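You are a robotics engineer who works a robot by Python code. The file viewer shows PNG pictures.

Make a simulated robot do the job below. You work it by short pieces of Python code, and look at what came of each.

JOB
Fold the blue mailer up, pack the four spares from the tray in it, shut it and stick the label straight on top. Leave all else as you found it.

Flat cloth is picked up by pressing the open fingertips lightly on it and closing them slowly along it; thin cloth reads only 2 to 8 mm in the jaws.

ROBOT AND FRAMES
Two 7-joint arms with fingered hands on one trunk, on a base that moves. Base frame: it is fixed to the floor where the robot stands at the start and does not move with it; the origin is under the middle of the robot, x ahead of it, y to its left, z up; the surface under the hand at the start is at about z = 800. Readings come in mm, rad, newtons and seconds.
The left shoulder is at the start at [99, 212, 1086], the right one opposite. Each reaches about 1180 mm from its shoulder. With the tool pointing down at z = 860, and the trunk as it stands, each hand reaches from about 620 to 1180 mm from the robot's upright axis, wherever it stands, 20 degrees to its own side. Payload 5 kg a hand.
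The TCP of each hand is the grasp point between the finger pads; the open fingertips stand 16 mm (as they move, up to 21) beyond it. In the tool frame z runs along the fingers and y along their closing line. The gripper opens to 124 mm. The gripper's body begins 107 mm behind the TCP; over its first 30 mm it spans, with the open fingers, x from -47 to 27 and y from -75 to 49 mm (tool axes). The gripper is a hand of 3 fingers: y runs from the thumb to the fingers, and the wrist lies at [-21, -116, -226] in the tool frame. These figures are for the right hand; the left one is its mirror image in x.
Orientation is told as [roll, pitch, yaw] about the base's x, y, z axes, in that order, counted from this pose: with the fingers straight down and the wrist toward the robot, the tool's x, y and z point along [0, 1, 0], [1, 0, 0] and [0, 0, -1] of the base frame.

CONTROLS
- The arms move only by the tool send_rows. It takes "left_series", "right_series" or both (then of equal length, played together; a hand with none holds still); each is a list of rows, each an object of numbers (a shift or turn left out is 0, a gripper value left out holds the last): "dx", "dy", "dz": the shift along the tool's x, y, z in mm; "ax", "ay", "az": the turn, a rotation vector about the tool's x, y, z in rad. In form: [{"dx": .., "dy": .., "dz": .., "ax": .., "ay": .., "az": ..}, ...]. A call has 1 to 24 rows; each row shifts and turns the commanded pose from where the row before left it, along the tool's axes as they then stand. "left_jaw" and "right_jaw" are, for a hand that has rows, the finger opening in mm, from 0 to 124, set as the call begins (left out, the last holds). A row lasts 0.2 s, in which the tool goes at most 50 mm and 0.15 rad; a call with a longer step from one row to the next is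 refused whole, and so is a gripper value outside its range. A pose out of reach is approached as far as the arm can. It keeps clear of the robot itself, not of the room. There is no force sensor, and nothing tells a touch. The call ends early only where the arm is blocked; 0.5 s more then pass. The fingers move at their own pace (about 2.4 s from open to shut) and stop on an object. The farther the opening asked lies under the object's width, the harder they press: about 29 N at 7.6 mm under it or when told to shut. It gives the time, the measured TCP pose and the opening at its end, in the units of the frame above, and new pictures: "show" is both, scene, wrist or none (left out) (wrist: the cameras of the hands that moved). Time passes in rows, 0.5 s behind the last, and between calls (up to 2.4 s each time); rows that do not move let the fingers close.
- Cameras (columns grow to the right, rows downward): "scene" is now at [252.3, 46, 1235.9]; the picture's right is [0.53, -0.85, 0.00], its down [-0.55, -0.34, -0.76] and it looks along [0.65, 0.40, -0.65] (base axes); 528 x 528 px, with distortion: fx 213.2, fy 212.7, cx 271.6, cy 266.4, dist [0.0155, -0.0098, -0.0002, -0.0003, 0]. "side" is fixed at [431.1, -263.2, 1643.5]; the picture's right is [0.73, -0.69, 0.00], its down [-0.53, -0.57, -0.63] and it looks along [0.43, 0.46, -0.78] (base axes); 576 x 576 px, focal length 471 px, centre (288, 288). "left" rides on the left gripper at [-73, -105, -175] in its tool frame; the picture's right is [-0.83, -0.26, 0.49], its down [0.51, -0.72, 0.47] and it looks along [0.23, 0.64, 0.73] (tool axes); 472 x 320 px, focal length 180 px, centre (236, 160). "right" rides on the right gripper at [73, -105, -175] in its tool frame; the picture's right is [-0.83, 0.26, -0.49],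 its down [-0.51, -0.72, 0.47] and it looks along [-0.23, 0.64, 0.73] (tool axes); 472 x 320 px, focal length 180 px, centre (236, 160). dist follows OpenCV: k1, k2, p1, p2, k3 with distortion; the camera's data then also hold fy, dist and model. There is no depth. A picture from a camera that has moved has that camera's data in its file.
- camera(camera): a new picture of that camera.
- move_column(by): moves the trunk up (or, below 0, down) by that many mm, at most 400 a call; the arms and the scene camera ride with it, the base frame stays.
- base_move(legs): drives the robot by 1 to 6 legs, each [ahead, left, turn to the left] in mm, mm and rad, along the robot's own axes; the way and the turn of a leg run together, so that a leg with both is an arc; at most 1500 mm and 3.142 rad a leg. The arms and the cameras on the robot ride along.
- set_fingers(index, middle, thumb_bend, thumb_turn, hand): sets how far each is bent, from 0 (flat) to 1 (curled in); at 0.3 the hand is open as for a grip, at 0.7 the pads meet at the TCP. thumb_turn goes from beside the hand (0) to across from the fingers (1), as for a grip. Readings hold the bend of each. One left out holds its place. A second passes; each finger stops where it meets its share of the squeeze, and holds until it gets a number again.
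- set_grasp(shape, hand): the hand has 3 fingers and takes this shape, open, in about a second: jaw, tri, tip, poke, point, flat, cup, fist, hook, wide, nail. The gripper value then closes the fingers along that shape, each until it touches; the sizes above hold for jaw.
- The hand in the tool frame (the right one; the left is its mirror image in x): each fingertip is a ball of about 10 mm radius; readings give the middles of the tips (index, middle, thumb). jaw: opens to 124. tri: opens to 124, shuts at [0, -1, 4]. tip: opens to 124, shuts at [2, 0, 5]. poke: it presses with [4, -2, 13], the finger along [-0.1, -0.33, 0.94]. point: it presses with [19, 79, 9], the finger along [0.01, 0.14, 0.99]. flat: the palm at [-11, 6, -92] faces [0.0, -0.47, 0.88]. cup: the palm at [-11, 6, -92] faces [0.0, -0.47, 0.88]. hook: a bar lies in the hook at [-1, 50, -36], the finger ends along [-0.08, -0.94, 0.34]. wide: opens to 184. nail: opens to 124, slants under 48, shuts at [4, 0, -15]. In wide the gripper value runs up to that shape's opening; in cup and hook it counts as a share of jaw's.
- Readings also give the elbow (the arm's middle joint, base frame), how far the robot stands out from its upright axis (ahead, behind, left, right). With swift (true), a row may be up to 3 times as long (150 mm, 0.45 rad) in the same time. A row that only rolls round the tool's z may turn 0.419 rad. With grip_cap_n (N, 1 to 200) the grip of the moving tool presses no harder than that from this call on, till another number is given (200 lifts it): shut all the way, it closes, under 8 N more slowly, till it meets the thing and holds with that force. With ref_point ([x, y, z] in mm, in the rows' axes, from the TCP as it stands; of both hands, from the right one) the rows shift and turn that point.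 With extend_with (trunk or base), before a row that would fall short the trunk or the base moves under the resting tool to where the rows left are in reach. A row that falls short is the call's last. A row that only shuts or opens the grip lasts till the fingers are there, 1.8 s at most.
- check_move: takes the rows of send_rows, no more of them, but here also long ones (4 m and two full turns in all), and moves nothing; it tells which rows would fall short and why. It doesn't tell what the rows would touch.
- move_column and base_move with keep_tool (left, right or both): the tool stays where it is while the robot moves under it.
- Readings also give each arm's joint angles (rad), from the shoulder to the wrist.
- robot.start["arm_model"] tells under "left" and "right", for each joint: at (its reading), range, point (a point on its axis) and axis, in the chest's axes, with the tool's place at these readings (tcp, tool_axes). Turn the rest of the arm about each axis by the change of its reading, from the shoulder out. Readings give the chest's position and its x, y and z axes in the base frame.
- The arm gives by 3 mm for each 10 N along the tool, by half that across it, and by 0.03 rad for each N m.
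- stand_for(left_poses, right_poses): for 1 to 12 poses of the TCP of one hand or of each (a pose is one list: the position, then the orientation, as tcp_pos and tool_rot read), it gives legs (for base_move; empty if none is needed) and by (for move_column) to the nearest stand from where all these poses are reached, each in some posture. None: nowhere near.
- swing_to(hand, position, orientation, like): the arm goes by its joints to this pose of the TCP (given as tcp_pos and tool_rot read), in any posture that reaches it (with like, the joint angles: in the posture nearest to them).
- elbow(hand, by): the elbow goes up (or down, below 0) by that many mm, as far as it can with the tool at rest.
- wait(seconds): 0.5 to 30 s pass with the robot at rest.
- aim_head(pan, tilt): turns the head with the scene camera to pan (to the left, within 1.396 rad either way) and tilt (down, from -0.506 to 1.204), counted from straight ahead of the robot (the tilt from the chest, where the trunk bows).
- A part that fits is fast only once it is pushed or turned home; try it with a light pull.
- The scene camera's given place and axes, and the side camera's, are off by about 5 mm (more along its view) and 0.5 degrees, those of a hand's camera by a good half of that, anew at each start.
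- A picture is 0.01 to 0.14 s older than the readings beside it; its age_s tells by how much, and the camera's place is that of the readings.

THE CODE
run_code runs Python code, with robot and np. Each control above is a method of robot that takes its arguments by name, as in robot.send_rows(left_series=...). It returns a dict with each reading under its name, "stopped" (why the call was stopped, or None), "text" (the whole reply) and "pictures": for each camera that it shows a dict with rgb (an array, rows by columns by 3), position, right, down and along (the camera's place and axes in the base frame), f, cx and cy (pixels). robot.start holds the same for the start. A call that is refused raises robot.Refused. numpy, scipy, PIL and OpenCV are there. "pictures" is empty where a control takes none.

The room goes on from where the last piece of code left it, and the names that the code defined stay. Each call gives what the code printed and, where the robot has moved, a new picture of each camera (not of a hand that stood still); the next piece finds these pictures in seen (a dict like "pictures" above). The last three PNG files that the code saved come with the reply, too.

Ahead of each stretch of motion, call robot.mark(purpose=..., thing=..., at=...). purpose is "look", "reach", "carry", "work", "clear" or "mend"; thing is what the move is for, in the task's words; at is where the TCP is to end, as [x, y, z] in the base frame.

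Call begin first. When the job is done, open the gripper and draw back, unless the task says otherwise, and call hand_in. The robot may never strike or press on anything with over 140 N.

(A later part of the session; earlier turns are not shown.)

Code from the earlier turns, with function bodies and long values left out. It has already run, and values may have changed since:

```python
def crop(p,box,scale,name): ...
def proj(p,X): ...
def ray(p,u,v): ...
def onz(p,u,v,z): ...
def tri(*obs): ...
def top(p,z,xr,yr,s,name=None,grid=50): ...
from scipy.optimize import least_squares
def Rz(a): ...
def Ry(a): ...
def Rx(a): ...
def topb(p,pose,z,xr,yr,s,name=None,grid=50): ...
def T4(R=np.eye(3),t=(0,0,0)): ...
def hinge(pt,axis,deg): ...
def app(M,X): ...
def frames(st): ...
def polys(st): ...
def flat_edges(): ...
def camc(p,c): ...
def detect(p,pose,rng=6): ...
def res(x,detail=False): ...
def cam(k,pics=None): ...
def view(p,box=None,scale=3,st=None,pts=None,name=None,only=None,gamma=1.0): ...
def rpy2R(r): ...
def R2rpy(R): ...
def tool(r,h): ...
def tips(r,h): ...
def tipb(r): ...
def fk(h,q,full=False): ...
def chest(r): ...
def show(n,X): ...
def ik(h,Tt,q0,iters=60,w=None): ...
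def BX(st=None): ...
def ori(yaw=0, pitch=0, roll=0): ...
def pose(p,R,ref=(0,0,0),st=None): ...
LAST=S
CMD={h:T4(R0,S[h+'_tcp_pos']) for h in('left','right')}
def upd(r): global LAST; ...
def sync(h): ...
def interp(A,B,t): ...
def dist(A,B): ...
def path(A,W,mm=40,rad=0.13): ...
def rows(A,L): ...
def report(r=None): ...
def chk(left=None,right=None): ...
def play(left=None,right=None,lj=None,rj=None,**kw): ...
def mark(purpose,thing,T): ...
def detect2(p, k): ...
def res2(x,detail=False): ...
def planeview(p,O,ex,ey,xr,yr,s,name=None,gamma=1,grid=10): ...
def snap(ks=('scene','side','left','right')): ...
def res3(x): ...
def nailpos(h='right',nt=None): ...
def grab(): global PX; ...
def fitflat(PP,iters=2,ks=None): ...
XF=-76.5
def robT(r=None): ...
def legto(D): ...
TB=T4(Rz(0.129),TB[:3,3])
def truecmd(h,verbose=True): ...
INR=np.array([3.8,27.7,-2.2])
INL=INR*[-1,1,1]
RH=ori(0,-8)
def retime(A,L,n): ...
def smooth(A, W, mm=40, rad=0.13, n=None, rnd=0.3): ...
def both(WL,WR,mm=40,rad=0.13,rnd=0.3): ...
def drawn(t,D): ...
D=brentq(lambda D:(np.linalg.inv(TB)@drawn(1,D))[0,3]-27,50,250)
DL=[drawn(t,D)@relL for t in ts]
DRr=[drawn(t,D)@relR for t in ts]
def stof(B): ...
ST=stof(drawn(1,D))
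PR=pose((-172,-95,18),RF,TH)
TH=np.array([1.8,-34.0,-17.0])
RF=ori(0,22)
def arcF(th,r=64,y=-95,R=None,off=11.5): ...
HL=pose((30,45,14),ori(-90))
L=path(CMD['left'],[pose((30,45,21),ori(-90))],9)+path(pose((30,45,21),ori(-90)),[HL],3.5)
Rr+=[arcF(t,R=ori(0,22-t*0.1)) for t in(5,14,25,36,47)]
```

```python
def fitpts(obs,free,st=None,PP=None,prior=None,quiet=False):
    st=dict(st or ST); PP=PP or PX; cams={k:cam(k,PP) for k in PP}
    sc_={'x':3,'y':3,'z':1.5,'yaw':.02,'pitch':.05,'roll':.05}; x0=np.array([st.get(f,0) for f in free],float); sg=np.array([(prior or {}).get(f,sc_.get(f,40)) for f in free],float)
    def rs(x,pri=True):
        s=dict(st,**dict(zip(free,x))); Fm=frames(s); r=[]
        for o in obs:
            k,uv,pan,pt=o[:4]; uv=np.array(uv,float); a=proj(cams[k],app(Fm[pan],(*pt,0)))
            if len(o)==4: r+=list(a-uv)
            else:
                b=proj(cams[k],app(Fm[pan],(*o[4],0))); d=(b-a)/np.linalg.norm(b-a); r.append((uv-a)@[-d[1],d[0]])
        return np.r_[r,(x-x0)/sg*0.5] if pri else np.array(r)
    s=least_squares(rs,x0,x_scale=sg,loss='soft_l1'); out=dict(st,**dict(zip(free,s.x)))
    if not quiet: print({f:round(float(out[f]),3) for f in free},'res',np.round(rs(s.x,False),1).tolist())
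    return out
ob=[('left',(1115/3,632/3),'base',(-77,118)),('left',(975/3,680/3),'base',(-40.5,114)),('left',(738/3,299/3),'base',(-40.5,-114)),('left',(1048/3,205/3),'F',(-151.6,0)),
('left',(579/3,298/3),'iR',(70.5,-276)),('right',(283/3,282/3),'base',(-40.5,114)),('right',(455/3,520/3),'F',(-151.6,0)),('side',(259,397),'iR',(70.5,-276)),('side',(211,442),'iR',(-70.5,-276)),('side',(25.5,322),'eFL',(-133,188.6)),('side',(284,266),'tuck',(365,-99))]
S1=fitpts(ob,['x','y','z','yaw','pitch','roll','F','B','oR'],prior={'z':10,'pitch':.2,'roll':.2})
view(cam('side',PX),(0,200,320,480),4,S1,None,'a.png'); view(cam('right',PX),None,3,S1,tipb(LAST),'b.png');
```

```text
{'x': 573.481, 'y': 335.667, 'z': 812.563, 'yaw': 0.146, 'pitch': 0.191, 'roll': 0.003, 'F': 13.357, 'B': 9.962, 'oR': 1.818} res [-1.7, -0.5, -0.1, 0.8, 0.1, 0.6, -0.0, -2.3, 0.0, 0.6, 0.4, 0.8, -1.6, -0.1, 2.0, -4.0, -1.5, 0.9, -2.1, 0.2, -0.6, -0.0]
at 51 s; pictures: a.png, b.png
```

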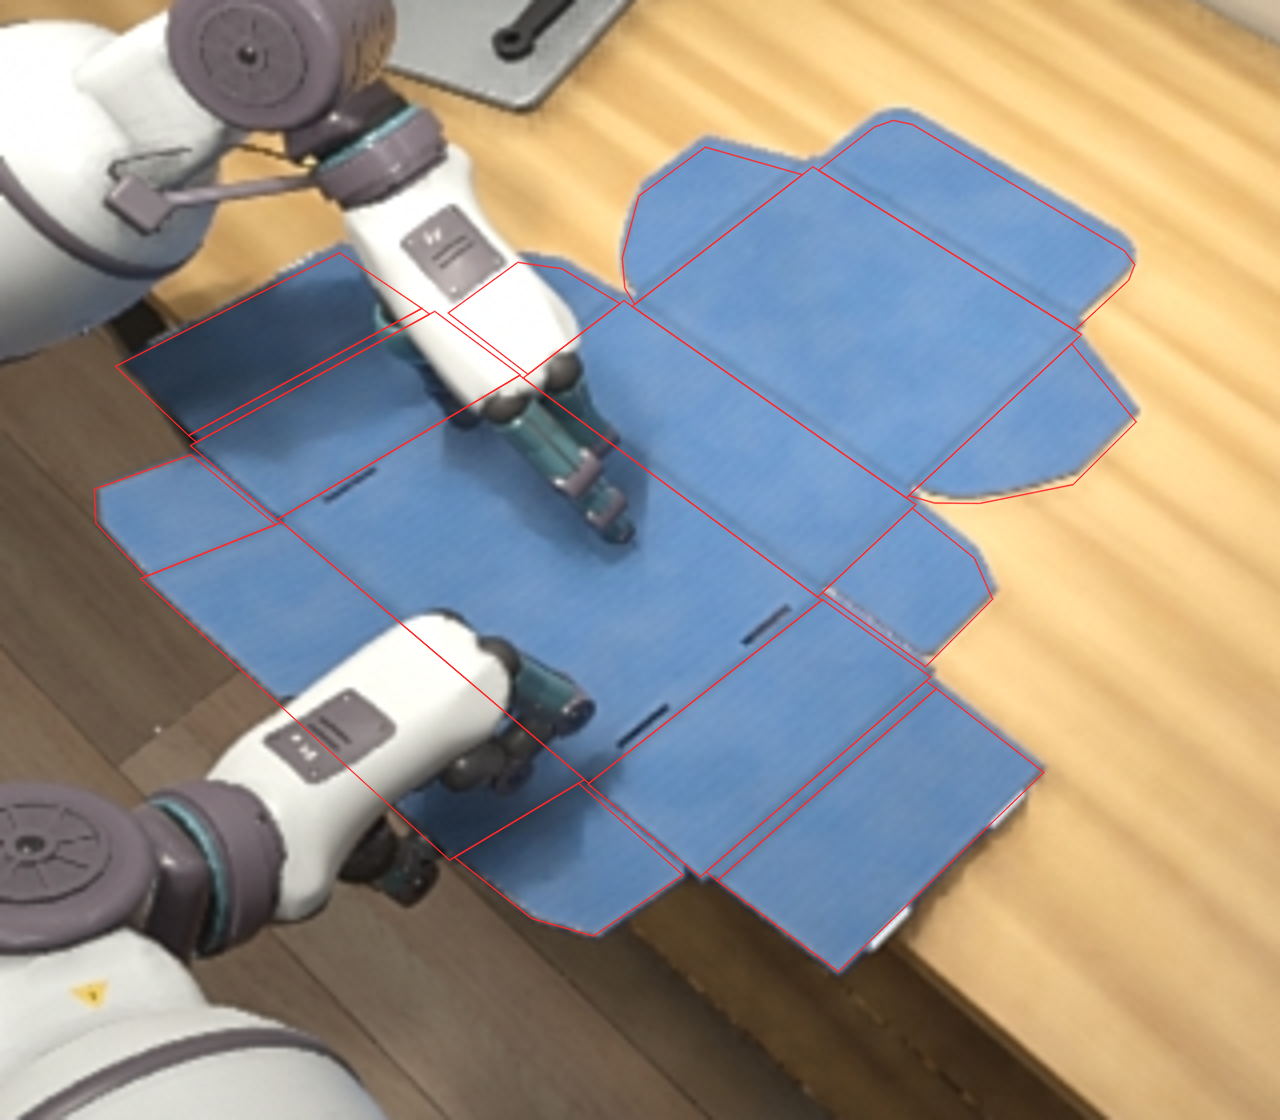

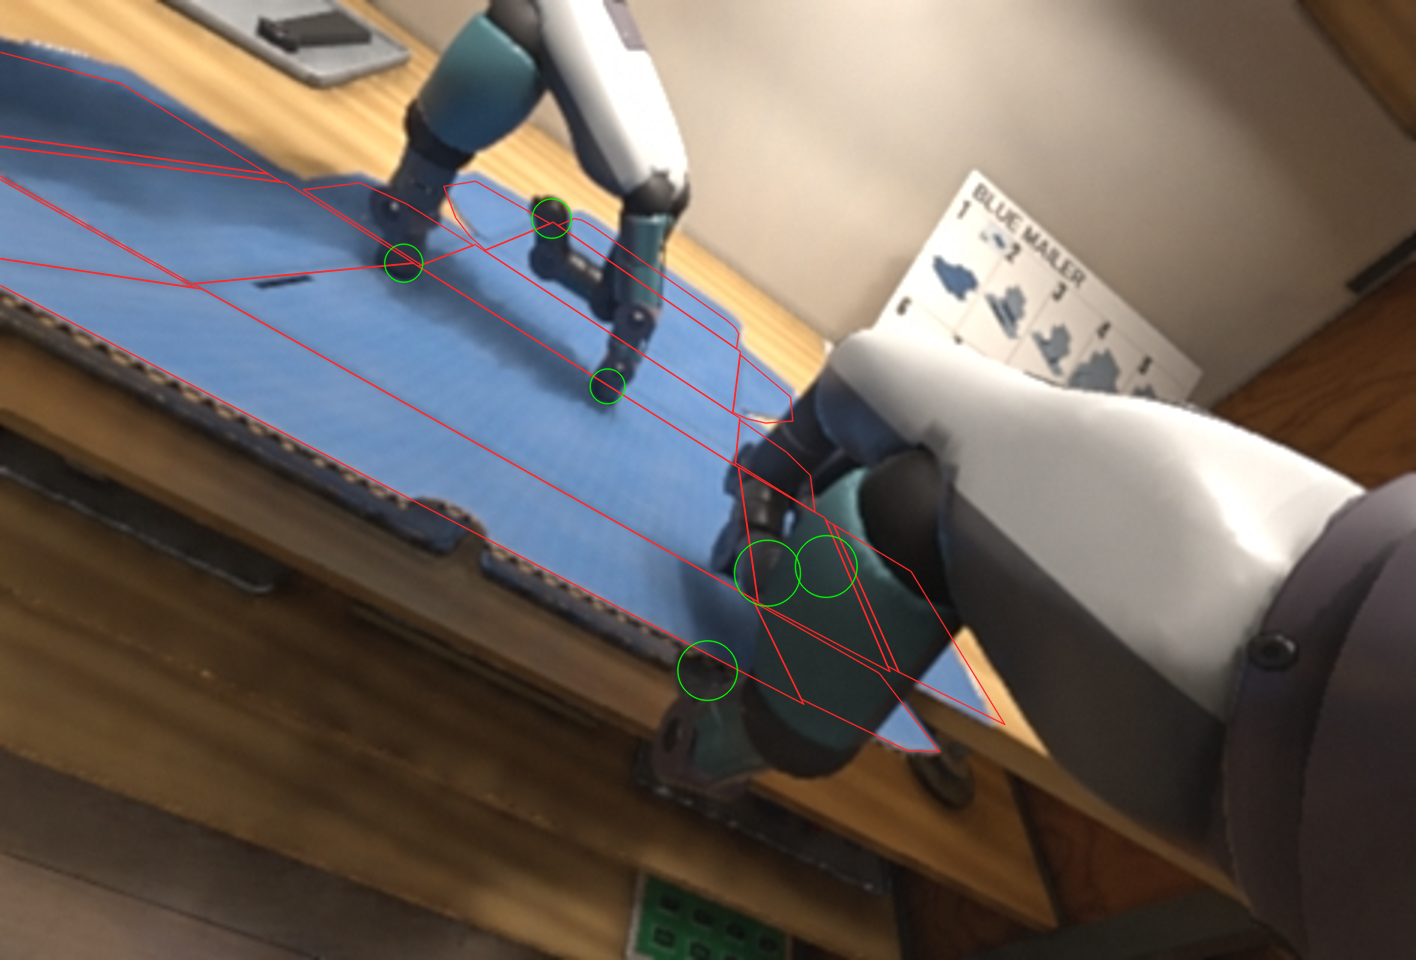

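```python
HL=pose((-15,35,13),ori(-90))
mark('mend','floor of the blue mailer, held nearer the front crease',HL)
Rr=[arcF(t,R=ori(0,22-t*0.1)) for t in(36,25,16,10,10,10,10,10,10,10)]
L=[pose((x,y,z),ori(-90)) for x,y,z in[(30,45,18),(30,45,23),(28,45,29),(15,42,32),(0,38,32),(-13,35,30),(-15,35,24),(-15,35,20),(-15,35,16),(-15,35,13)]]
play(L,Rr)
mark('work','front wall, folded up',arcF(95))
play(None,[arcF(t,R=ori(0,22-t*0.1)) for t in(18,28,38,48,58)]); report()
ST['F']=58
grab(); view(cam('left',PX),None,3,ST,tipb(LAST),'a.png'); view(cam('right',PX),None,3,ST,tipb(LAST),'b.png');
```

```text
left tcp [-14.   35.6  18.8] err [1.  0.6 5.8] [-0.006  0.002  0.003] gap 98.5 q [1.6, 0.46, -0.7, 1.55, 1.42, -1.57, -0.72]
    tips(box) [[-13.7, -24.3, 15.7], [-1.1, 40.4, 75.5], [-14.3, 96.5, 15.5]] tool [[0.1, 59.9, 3.5], [12.8, -4.4, -56.8], [-0.1, -60.9, 2.9]] [0.37, 0.93, 0.38, 0.98]
right tcp [-82.6 -95.3  41.3] err [ 0.2  1.5 -1. ] [-0.004 -0.007  0.007] gap 29.0 q [2.16, 0.83, -1.68, 2.24, 0.52, -1.36, 1.52]
    tips(box) [[-114.5, -87.6, 88.8], [-102.9, -106.6, 94.3], [-121.2, -92.3, 45.7]] tool [[7.7, -17.0, -54.7], [-11.4, -4.4, -56.6], [3.2, -35.7, -15.3]] [0.93, 0.93, 0.43, 1.0]
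at 54 s; pictures: scene, right, left, side, a.png, b.png
```

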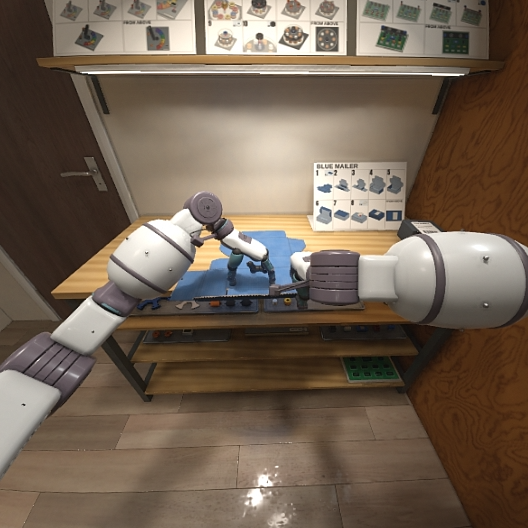

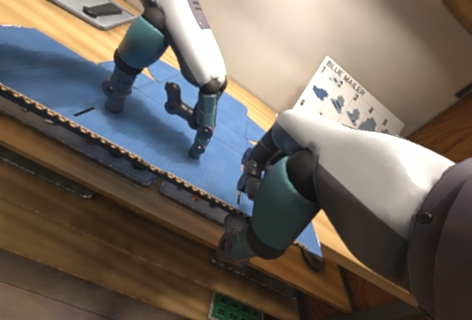

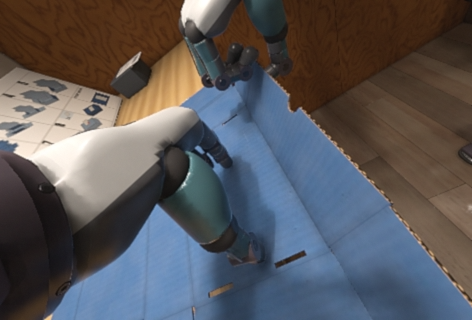

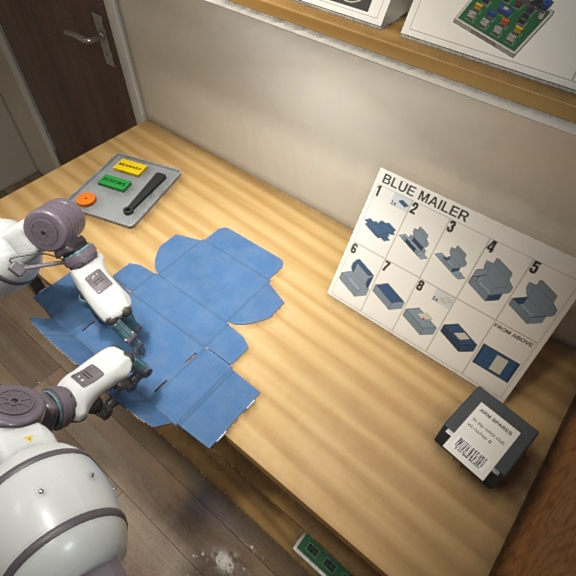

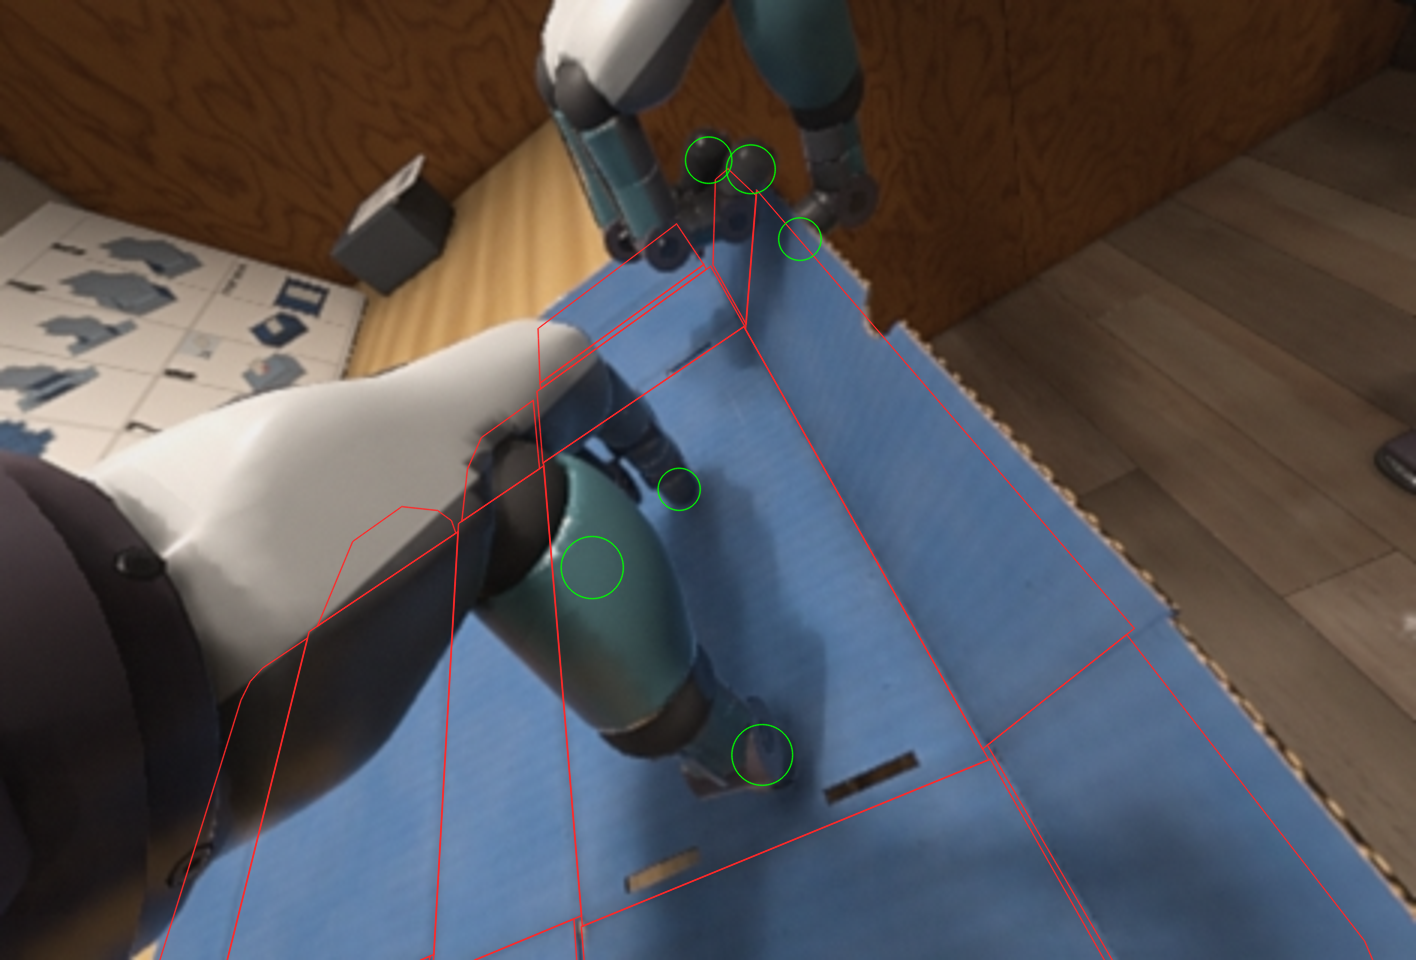

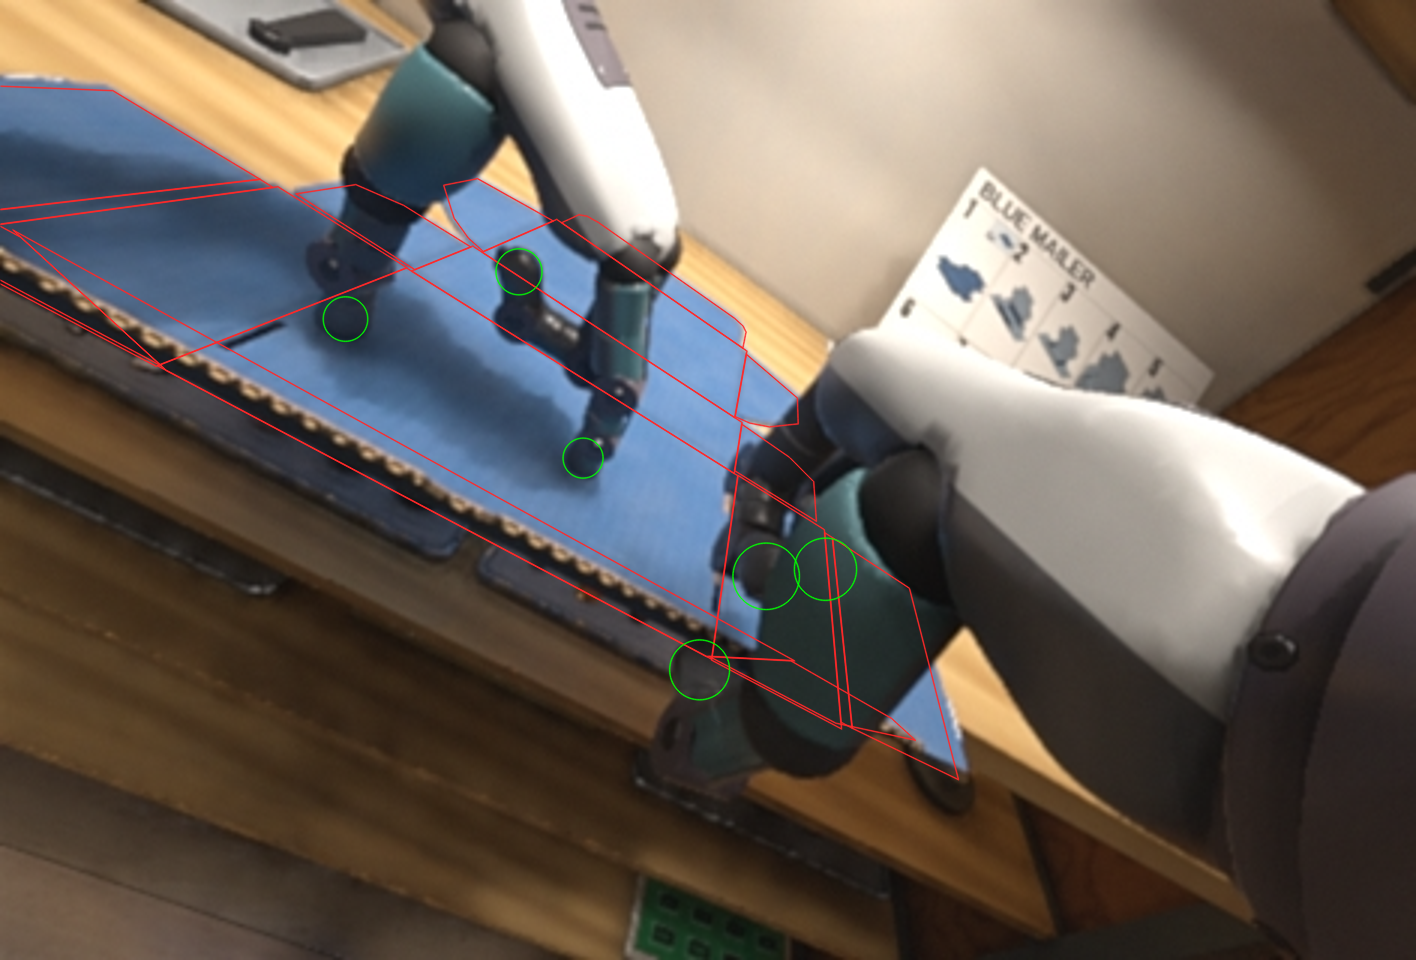

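```python
play(None,[arcF(t,R=ori(0,22-t*0.1)) for t in(68,78,88,97,105)]); report()
ST['F']=102
grab(); view(cam('left',PX),None,3,ST,tipb(LAST),'a.png'); view(cam('right',PX),None,3,ST,tipb(LAST),'b.png');
```

```text
left tcp [-12.5  34.7  20.4] err [ 2.5 -0.3  7.4] [-0.004  0.002 -0.002] gap 81.8 q [1.6, 0.46, -0.7, 1.55, 1.42, -1.58, -0.72]
    tips(box) [[-13.3, -9.5, 14.7], [0.7, 39.8, 87.0], [-12.1, 79.9, 15.0]] tool [[-0.7, 44.2, 5.9], [13.1, -4.9, -66.6], [0.3, -45.2, 5.2]] [0.46, 0.99, 0.44, 1.0]
right tcp [-36.  -95.9  58.3] err [-1.7  0.9  2.4] [ 0.002 -0.003  0.008] gap 28.1 q [2.22, 0.78, -1.66, 2.09, 0.71, -1.29, 1.42]
    tips(box) [[-63.8, -88.5, 108.4], [-51.7, -107.5, 112.8], [-73.2, -94.2, 66.7]] tool [[7.7, -17.0, -54.7], [-11.4, -4.4, -56.6], [2.0, -34.7, -15.8]] [0.93, 0.93, 0.44, 1.0]
at 56 s; pictures: scene, right, left, side, a.png, b.png
```

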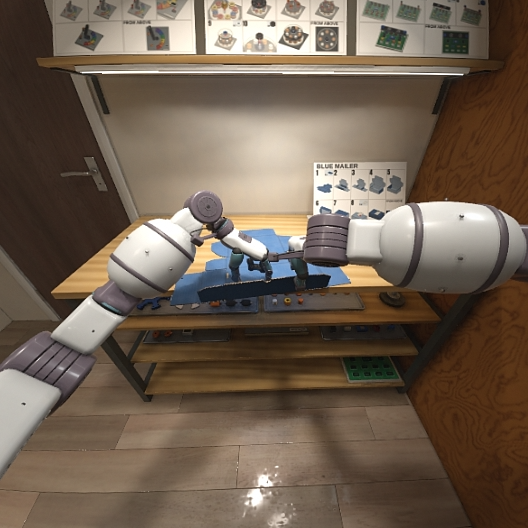

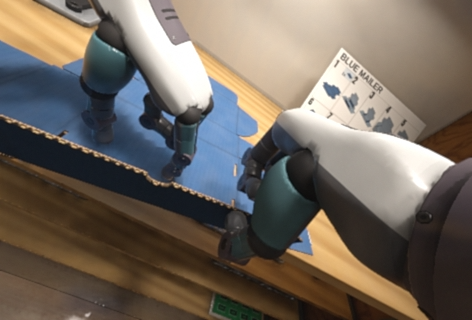

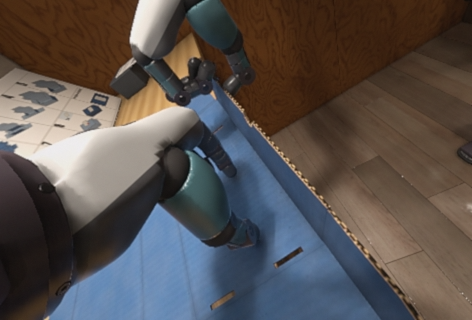

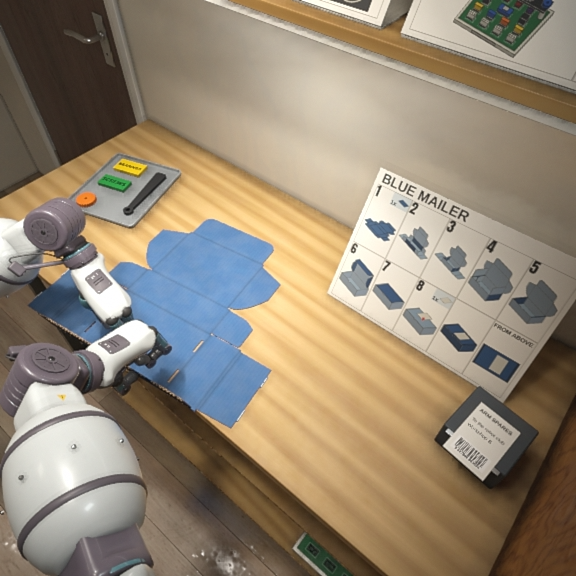

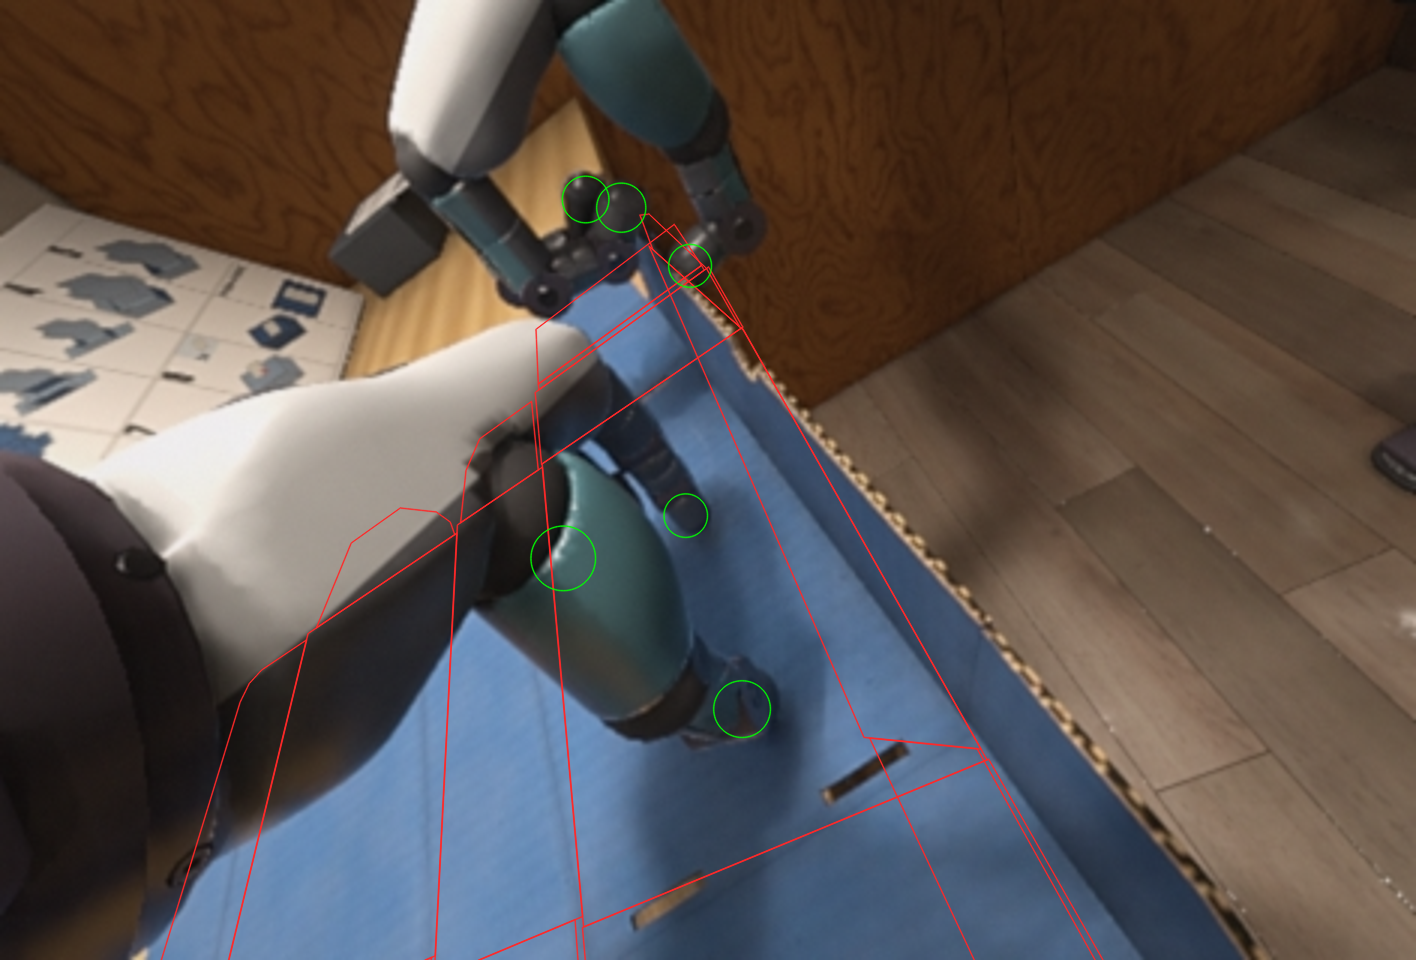

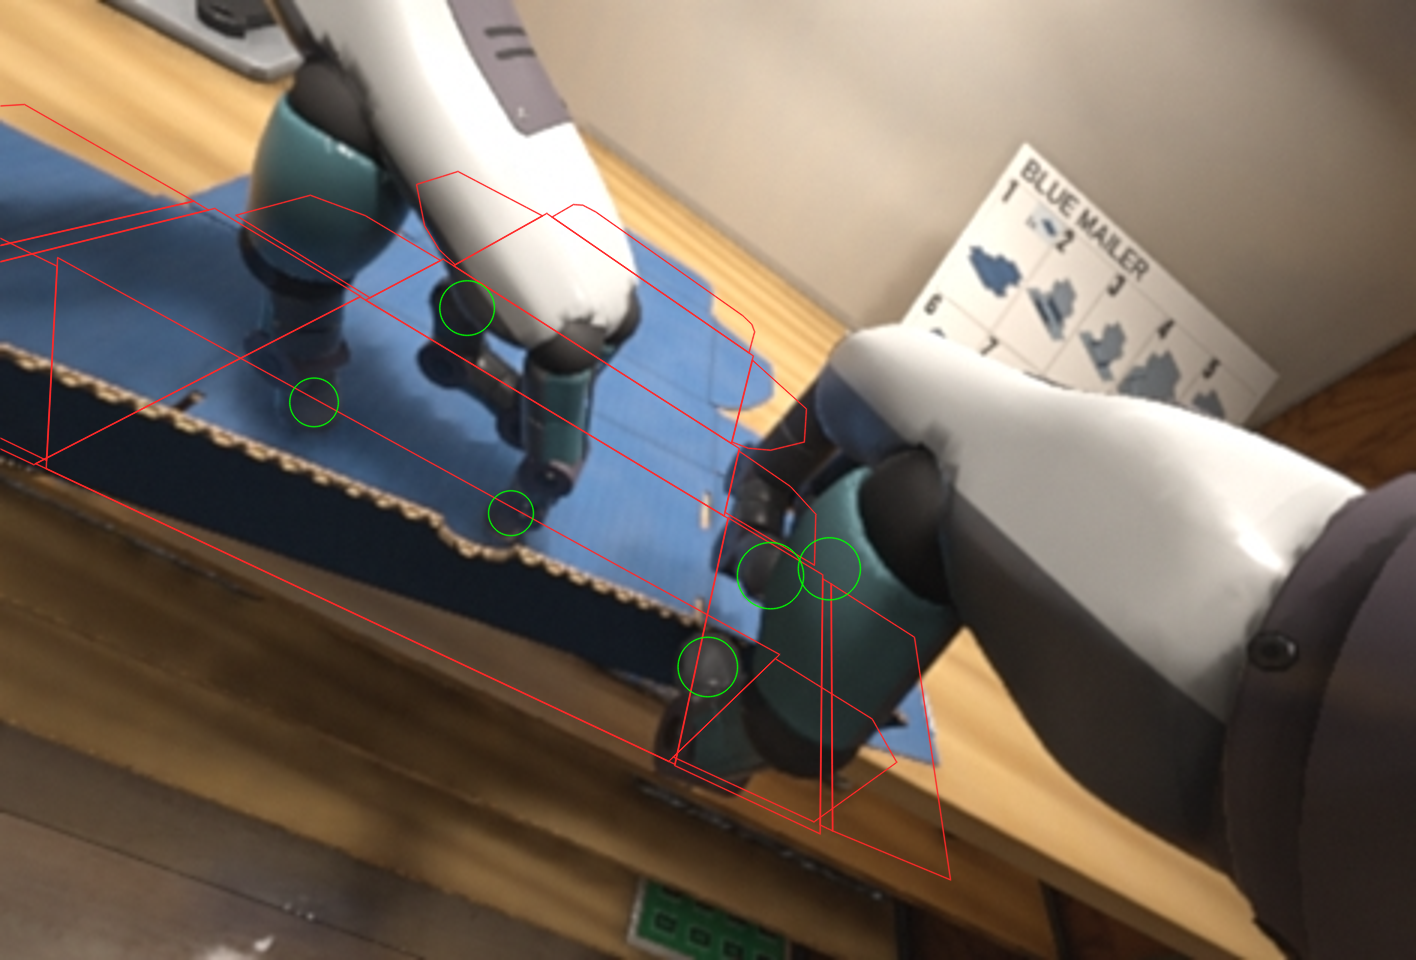

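```python
ob=[('left',(865/3,773/3),'base',(-40.5,114)),('left',(668/3,902/3),'base',(40.5,114)),('side',(271,371),'iR',(70.5,-276)),('side',(233,428),'iR',(-70.5,-276)),('side',(280,283),'dR',(272,-174.4)),('side',(147,245),'dL',(216,174.4),(272,174.4)),('side',(163,231),'dL',(272,174.4)),('side',(29,306),'iL',(-70.5,276)),
('right',(707/3,510/3),'base',(40.5,-114)),('right',(5/3,350/3),'F',(-151.6,100),(-151.6,0)),('right',(650/3,603/3),'F',(-151.6,100),(-151.6,0)),('left',(1230/3,930/3),'F',(-151.6,100),(-151.6,0)),('left',(800/3,412/3),'F',(-151.6,100),(-151.6,0))]
ST=fitpts(ob,['x','y','yaw','F'],prior={'x':20,'y':20,'yaw':.2})
print('in bench frame',(np.linalg.inv(TB)@BX())[:2,3],ST['yaw']-0.129); report()
view(cam('side',PX),(0,200,320,480),4,ST,None,'a.png'); view(cam('scene',PX),(150,180,380,330),5,ST,None,'b.png');
```

```text
{'x': 589.022, 'y': 342.472, 'yaw': 0.274, 'F': 77.98} res [-0.5, 0.3, -0.0, -0.5, 0.5, -0.4, -1.9, 0.4, 0.4, 1.3, 0.1, 0.6, -1.3, -1.8, -0.8, -0.6, 0.0, 0.8, 0.4, -3.1, 2.1]
in bench frame [ 42.49384818 -23.18682642] 0.14482502454425517
left tcp [-23.5  34.9  20.4] err [ 2.4 -0.7  7.4] [-0.004  0.003 -0.002] gap 81.8 q [1.6, 0.46, -0.7, 1.55, 1.42, -1.58, -0.72]
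    tips(box) [[-30.5, -8.8, 14.7], [-9.6, 38.1, 87.0], [-16.7, 79.5, 15.0]] tool [[-0.7, 44.2, 5.9], [13.1, -4.9, -66.6], [0.3, -45.2, 5.2]] [0.46, 0.99, 0.44, 1.0]
right tcp [-65.2 -91.   58.3] err [-1.5  1.2  2.4] [ 0.001 -0.004  0.008] gap 28.1 q [2.22, 0.78, -1.66, 2.09, 0.71, -1.29, 1.42]
    tips(box) [[-91.6, -79.8, 108.4], [-82.3, -100.3, 112.8], [-101.8, -84.1, 66.7]] tool [[7.7, -17.0, -54.7], [-11.4, -4.4, -56.6], [2.0, -34.7, -15.8]] [0.93, 0.93, 0.44, 1.0]
at 56 s; pictures: a.png, b.png
```

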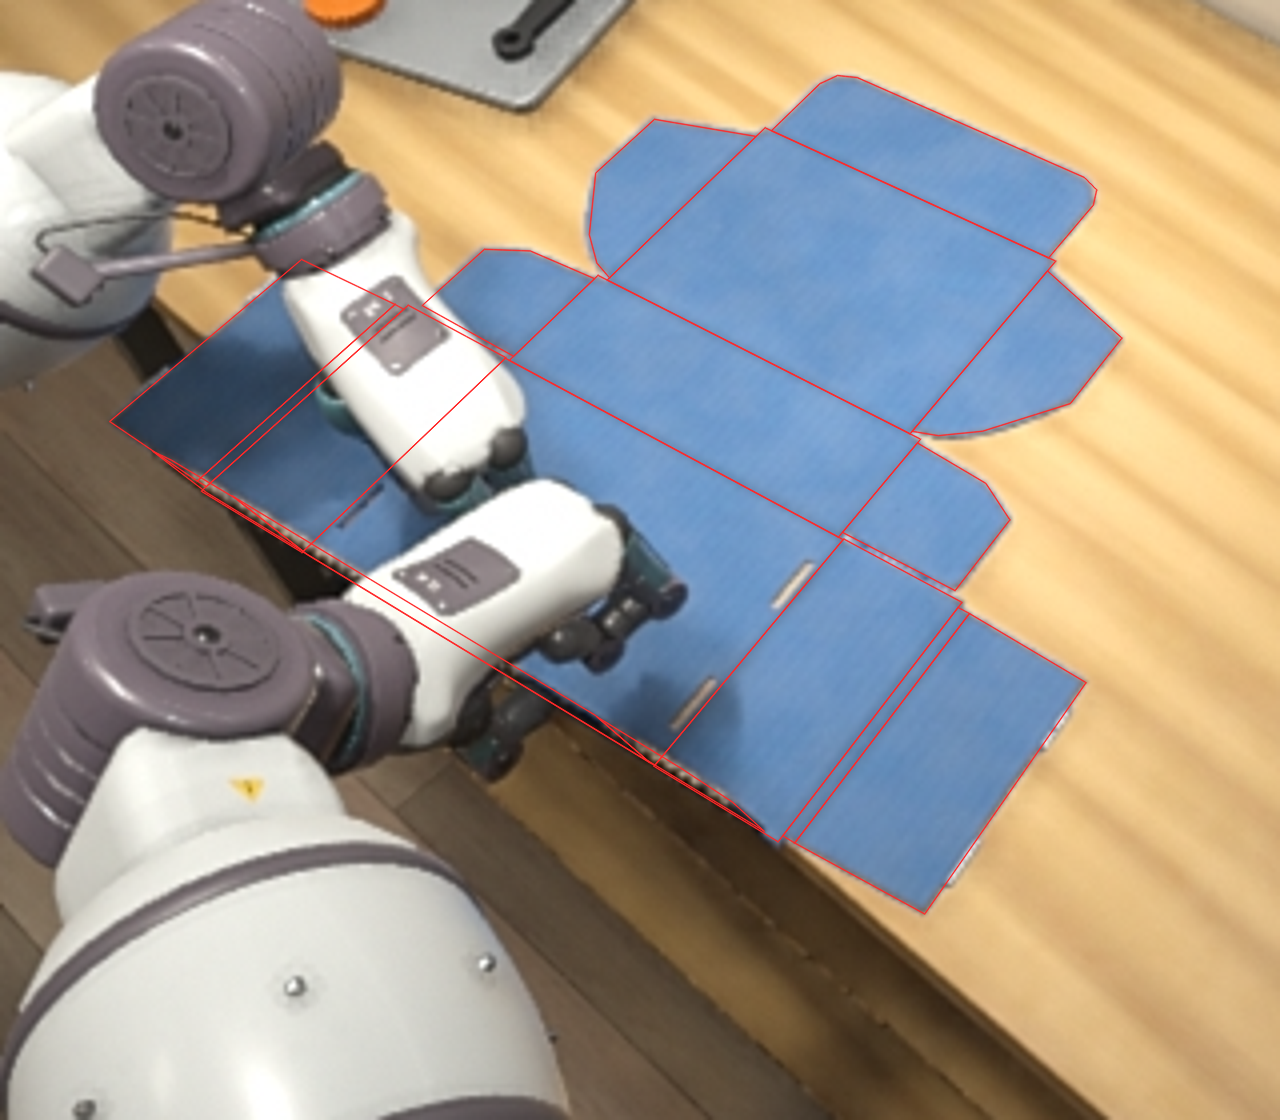

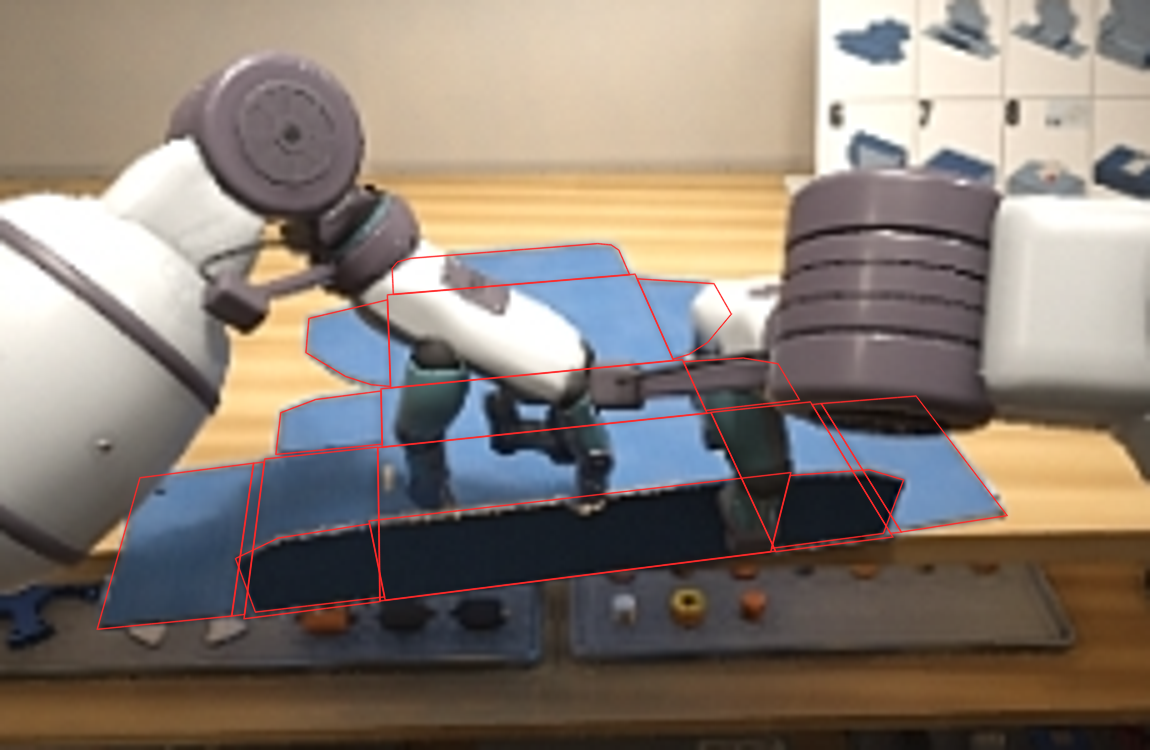

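```python
Tb=pose((-138,-84,58),ori(-4,14),TH)
mark('mend','front wall, released for a better hold',Tb)
play(None,path(CMD['right'],[Tb],12)); report()
grab(); view(cam('left',PX),None,3,dict(ST,F=60),tipb(LAST),'a.png'); view(cam('right',PX),None,3,dict(ST,F=60),tipb(LAST),'b.png');
```

```text
left tcp [-26.8  35.6  18.3] err [-0.9  0.1  5.3] [-0.001  0.004 -0.003] gap 100.3 q [1.6, 0.46, -0.7, 1.55, 1.42, -1.58, -0.72]
    tips(box) [[-34.1, -20.8, 12.1], [-14.5, 37.5, 76.2], [-19.2, 93.2, 14.5]] tool [[0.9, 56.8, 6.3], [11.7, -3.5, -58.0], [-0.7, -58.1, 3.7]] [0.38, 0.94, 0.39, 0.99]
right tcp [-101.7  -87.2   49.9] err [-0.6  1.2  0.2] [-0.003 -0.002  0.003] gap 27.4 q [2.2, 0.84, -1.67, 2.2, 0.62, -1.27, 1.42]
    tips(box) [[-131.0, -77.4, 98.8], [-120.5, -97.2, 103.7], [-139.0, -82.1, 58.1]] tool [[7.7, -17.0, -54.7], [-11.4, -4.4, -56.6], [2.6, -34.4, -17.1]] [0.93, 0.93, 0.45, 1.0]
at 58 s; pictures: scene, right, left, side, a.png, b.png
```

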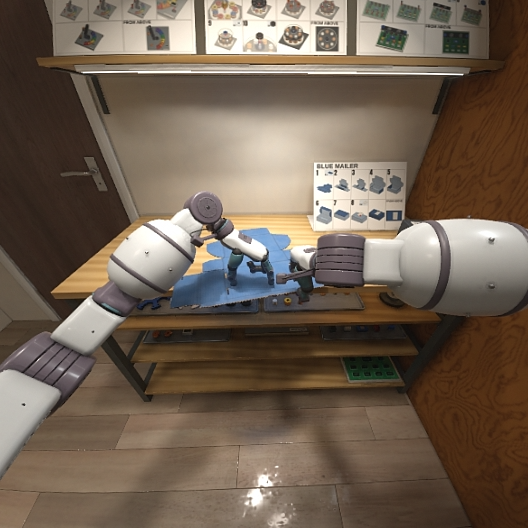

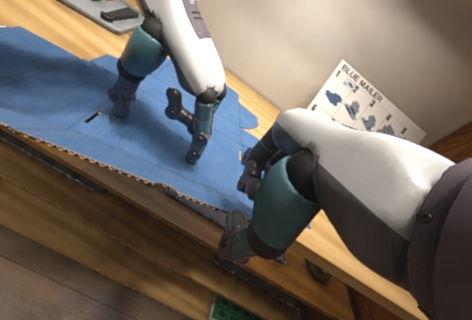

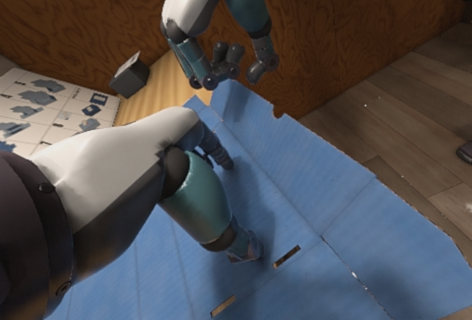

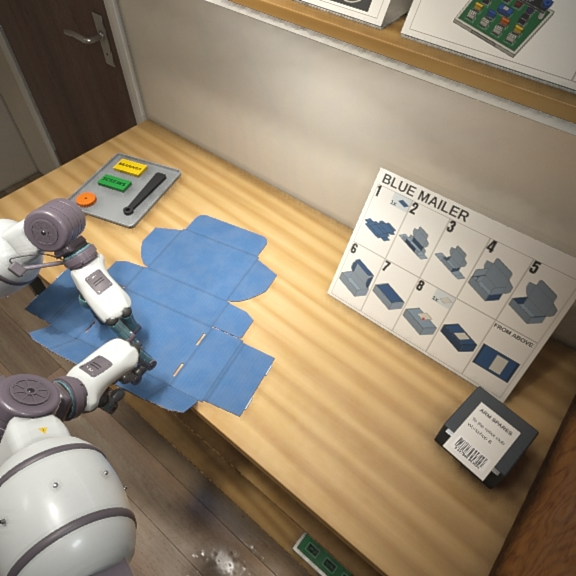

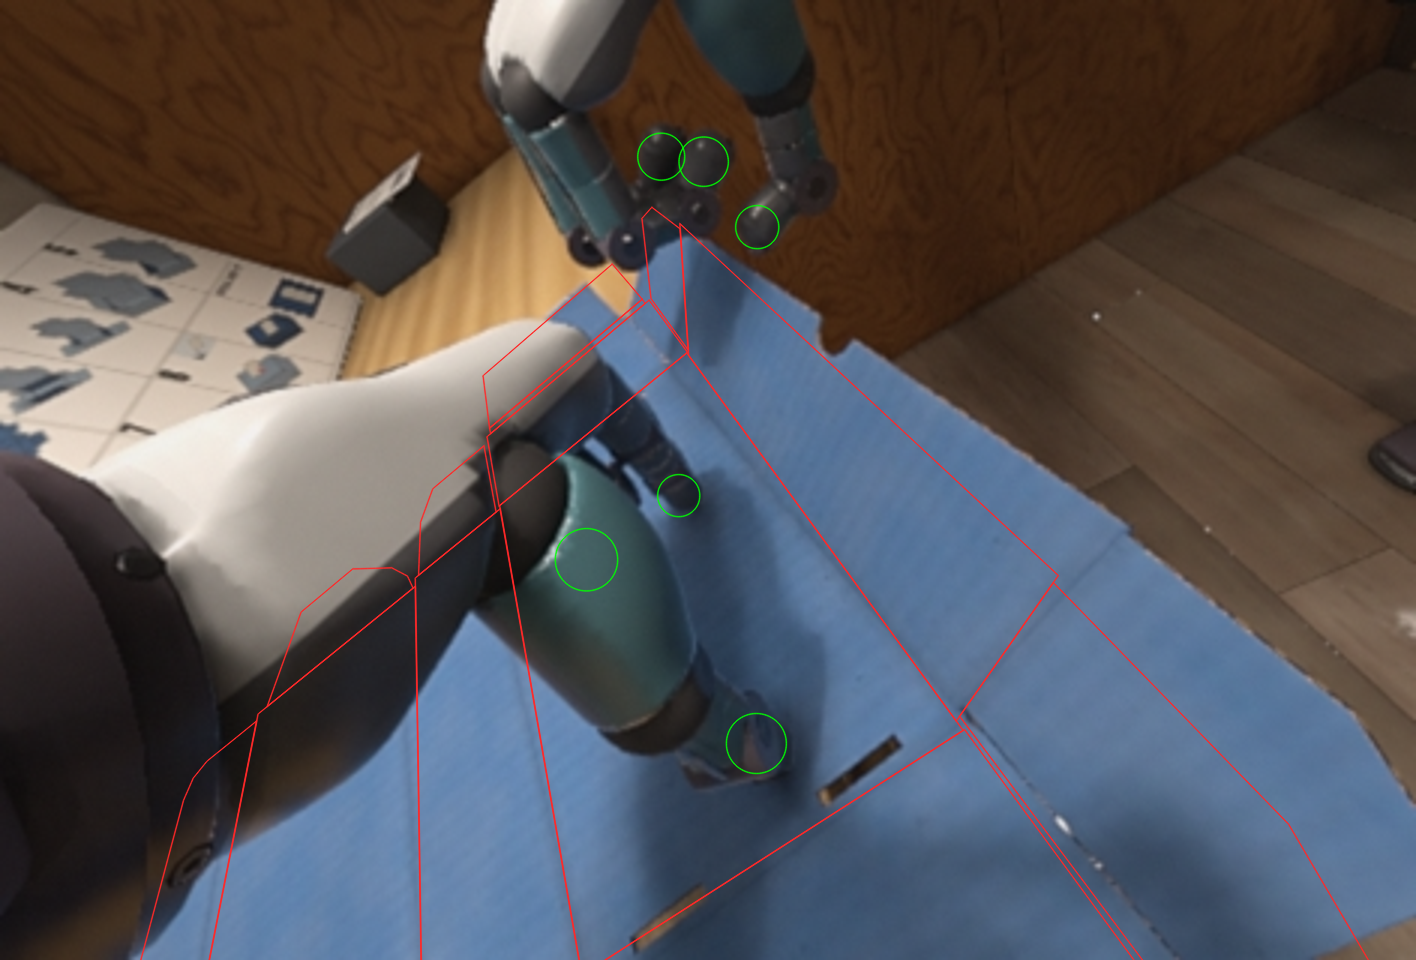

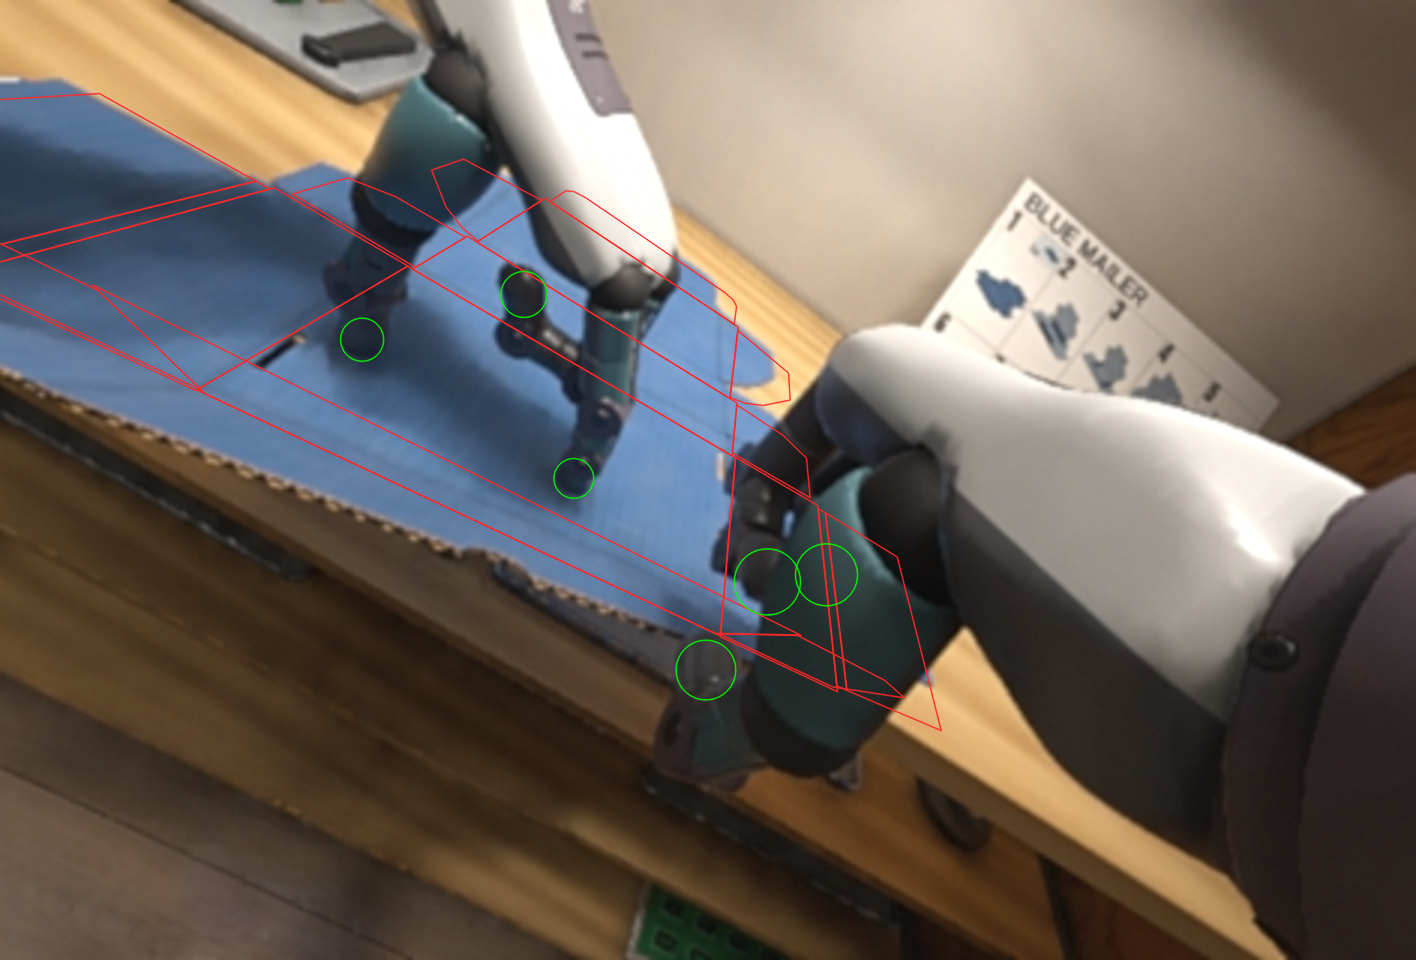

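```python
ob=[('left',(861/3,770/3),'base',(-40.5,114)),('left',(668/3,918/3),'base',(40.5,114)),('side',(275,359),'iR',(70.5,-276)),('side',(240,416),'iR',(-70.5,-276)),('side',(277,275),'dR',(272,-174.4)),('side',(156,228),'dL',(272,174.4)),
('left',(585/3,285/3),'iR',(-70.5,-276)),('left',(1128/3,528/3),'F',(-151.6,116.6)),('left',(838/3,328/3),'F',(-151.6,0)),('right',(5/3,368/3),'F',(-151.6,100),(-151.6,0)),('right',(650/3,626/3),'F',(-151.6,100),(-151.6,0)),('left',(1355/3,712/3),'eFL',(-146,164.3))]
ST=fitpts(ob,['x','y','yaw','F'],prior={'x':20,'y':20,'yaw':.2})
print('in bench frame',(np.linalg.inv(TB)@BX())[:2,3],ST['yaw']-0.129); report()
view(cam('side',PX),(0,200,320,480),4,ST,None,'a.png'); view(cam('left',PX),None,3,ST,tipb(LAST),'b.png');
```

```text
{'x': 593.612, 'y': 347.483, 'yaw': 0.346, 'F': 38.336} res [0.0, 0.6, 0.6, 0.7, -0.8, 0.0, -0.6, 1.3, -1.3, 0.4, -1.3, 0.2, 0.7, -0.2, -1.3, -1.4, -1.4, -0.2, -4.0, -0.2, -0.7, 1.4]
in bench frame [ 47.69084893 -18.8085908 ] 0.21696638993360134
left tcp [-30.2  34.3  18.3] err [-0.9  0.1  5.3] [-0.001  0.004 -0.003] gap 100.3 q [1.6, 0.46, -0.7, 1.55, 1.42, -1.58, -0.72]
    tips(box) [[-41.5, -21.4, 12.1], [-17.7, 35.3, 76.2], [-18.4, 91.2, 14.5]] tool [[0.9, 56.8, 6.3], [11.7, -3.5, -58.0], [-0.7, -58.1, 3.7]] [0.38, 0.94, 0.39, 0.99]
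right tcp [-113.7  -82.8   49.9] err [-0.5  1.2  0.2] [-0.003 -0.002  0.003] gap 27.4 q [2.2, 0.84, -1.67, 2.2, 0.62, -1.27, 1.42]
    tips(box) [[-142.2, -70.9, 98.8], [-133.2, -91.5, 103.7], [-150.6, -75.0, 58.1]] tool [[7.7, -17.0, -54.7], [-11.4, -4.4, -56.6], [2.6, -34.4, -17.1]] [0.93, 0.93, 0.45, 1.0]
at 58 s; pictures: a.png, b.png
```

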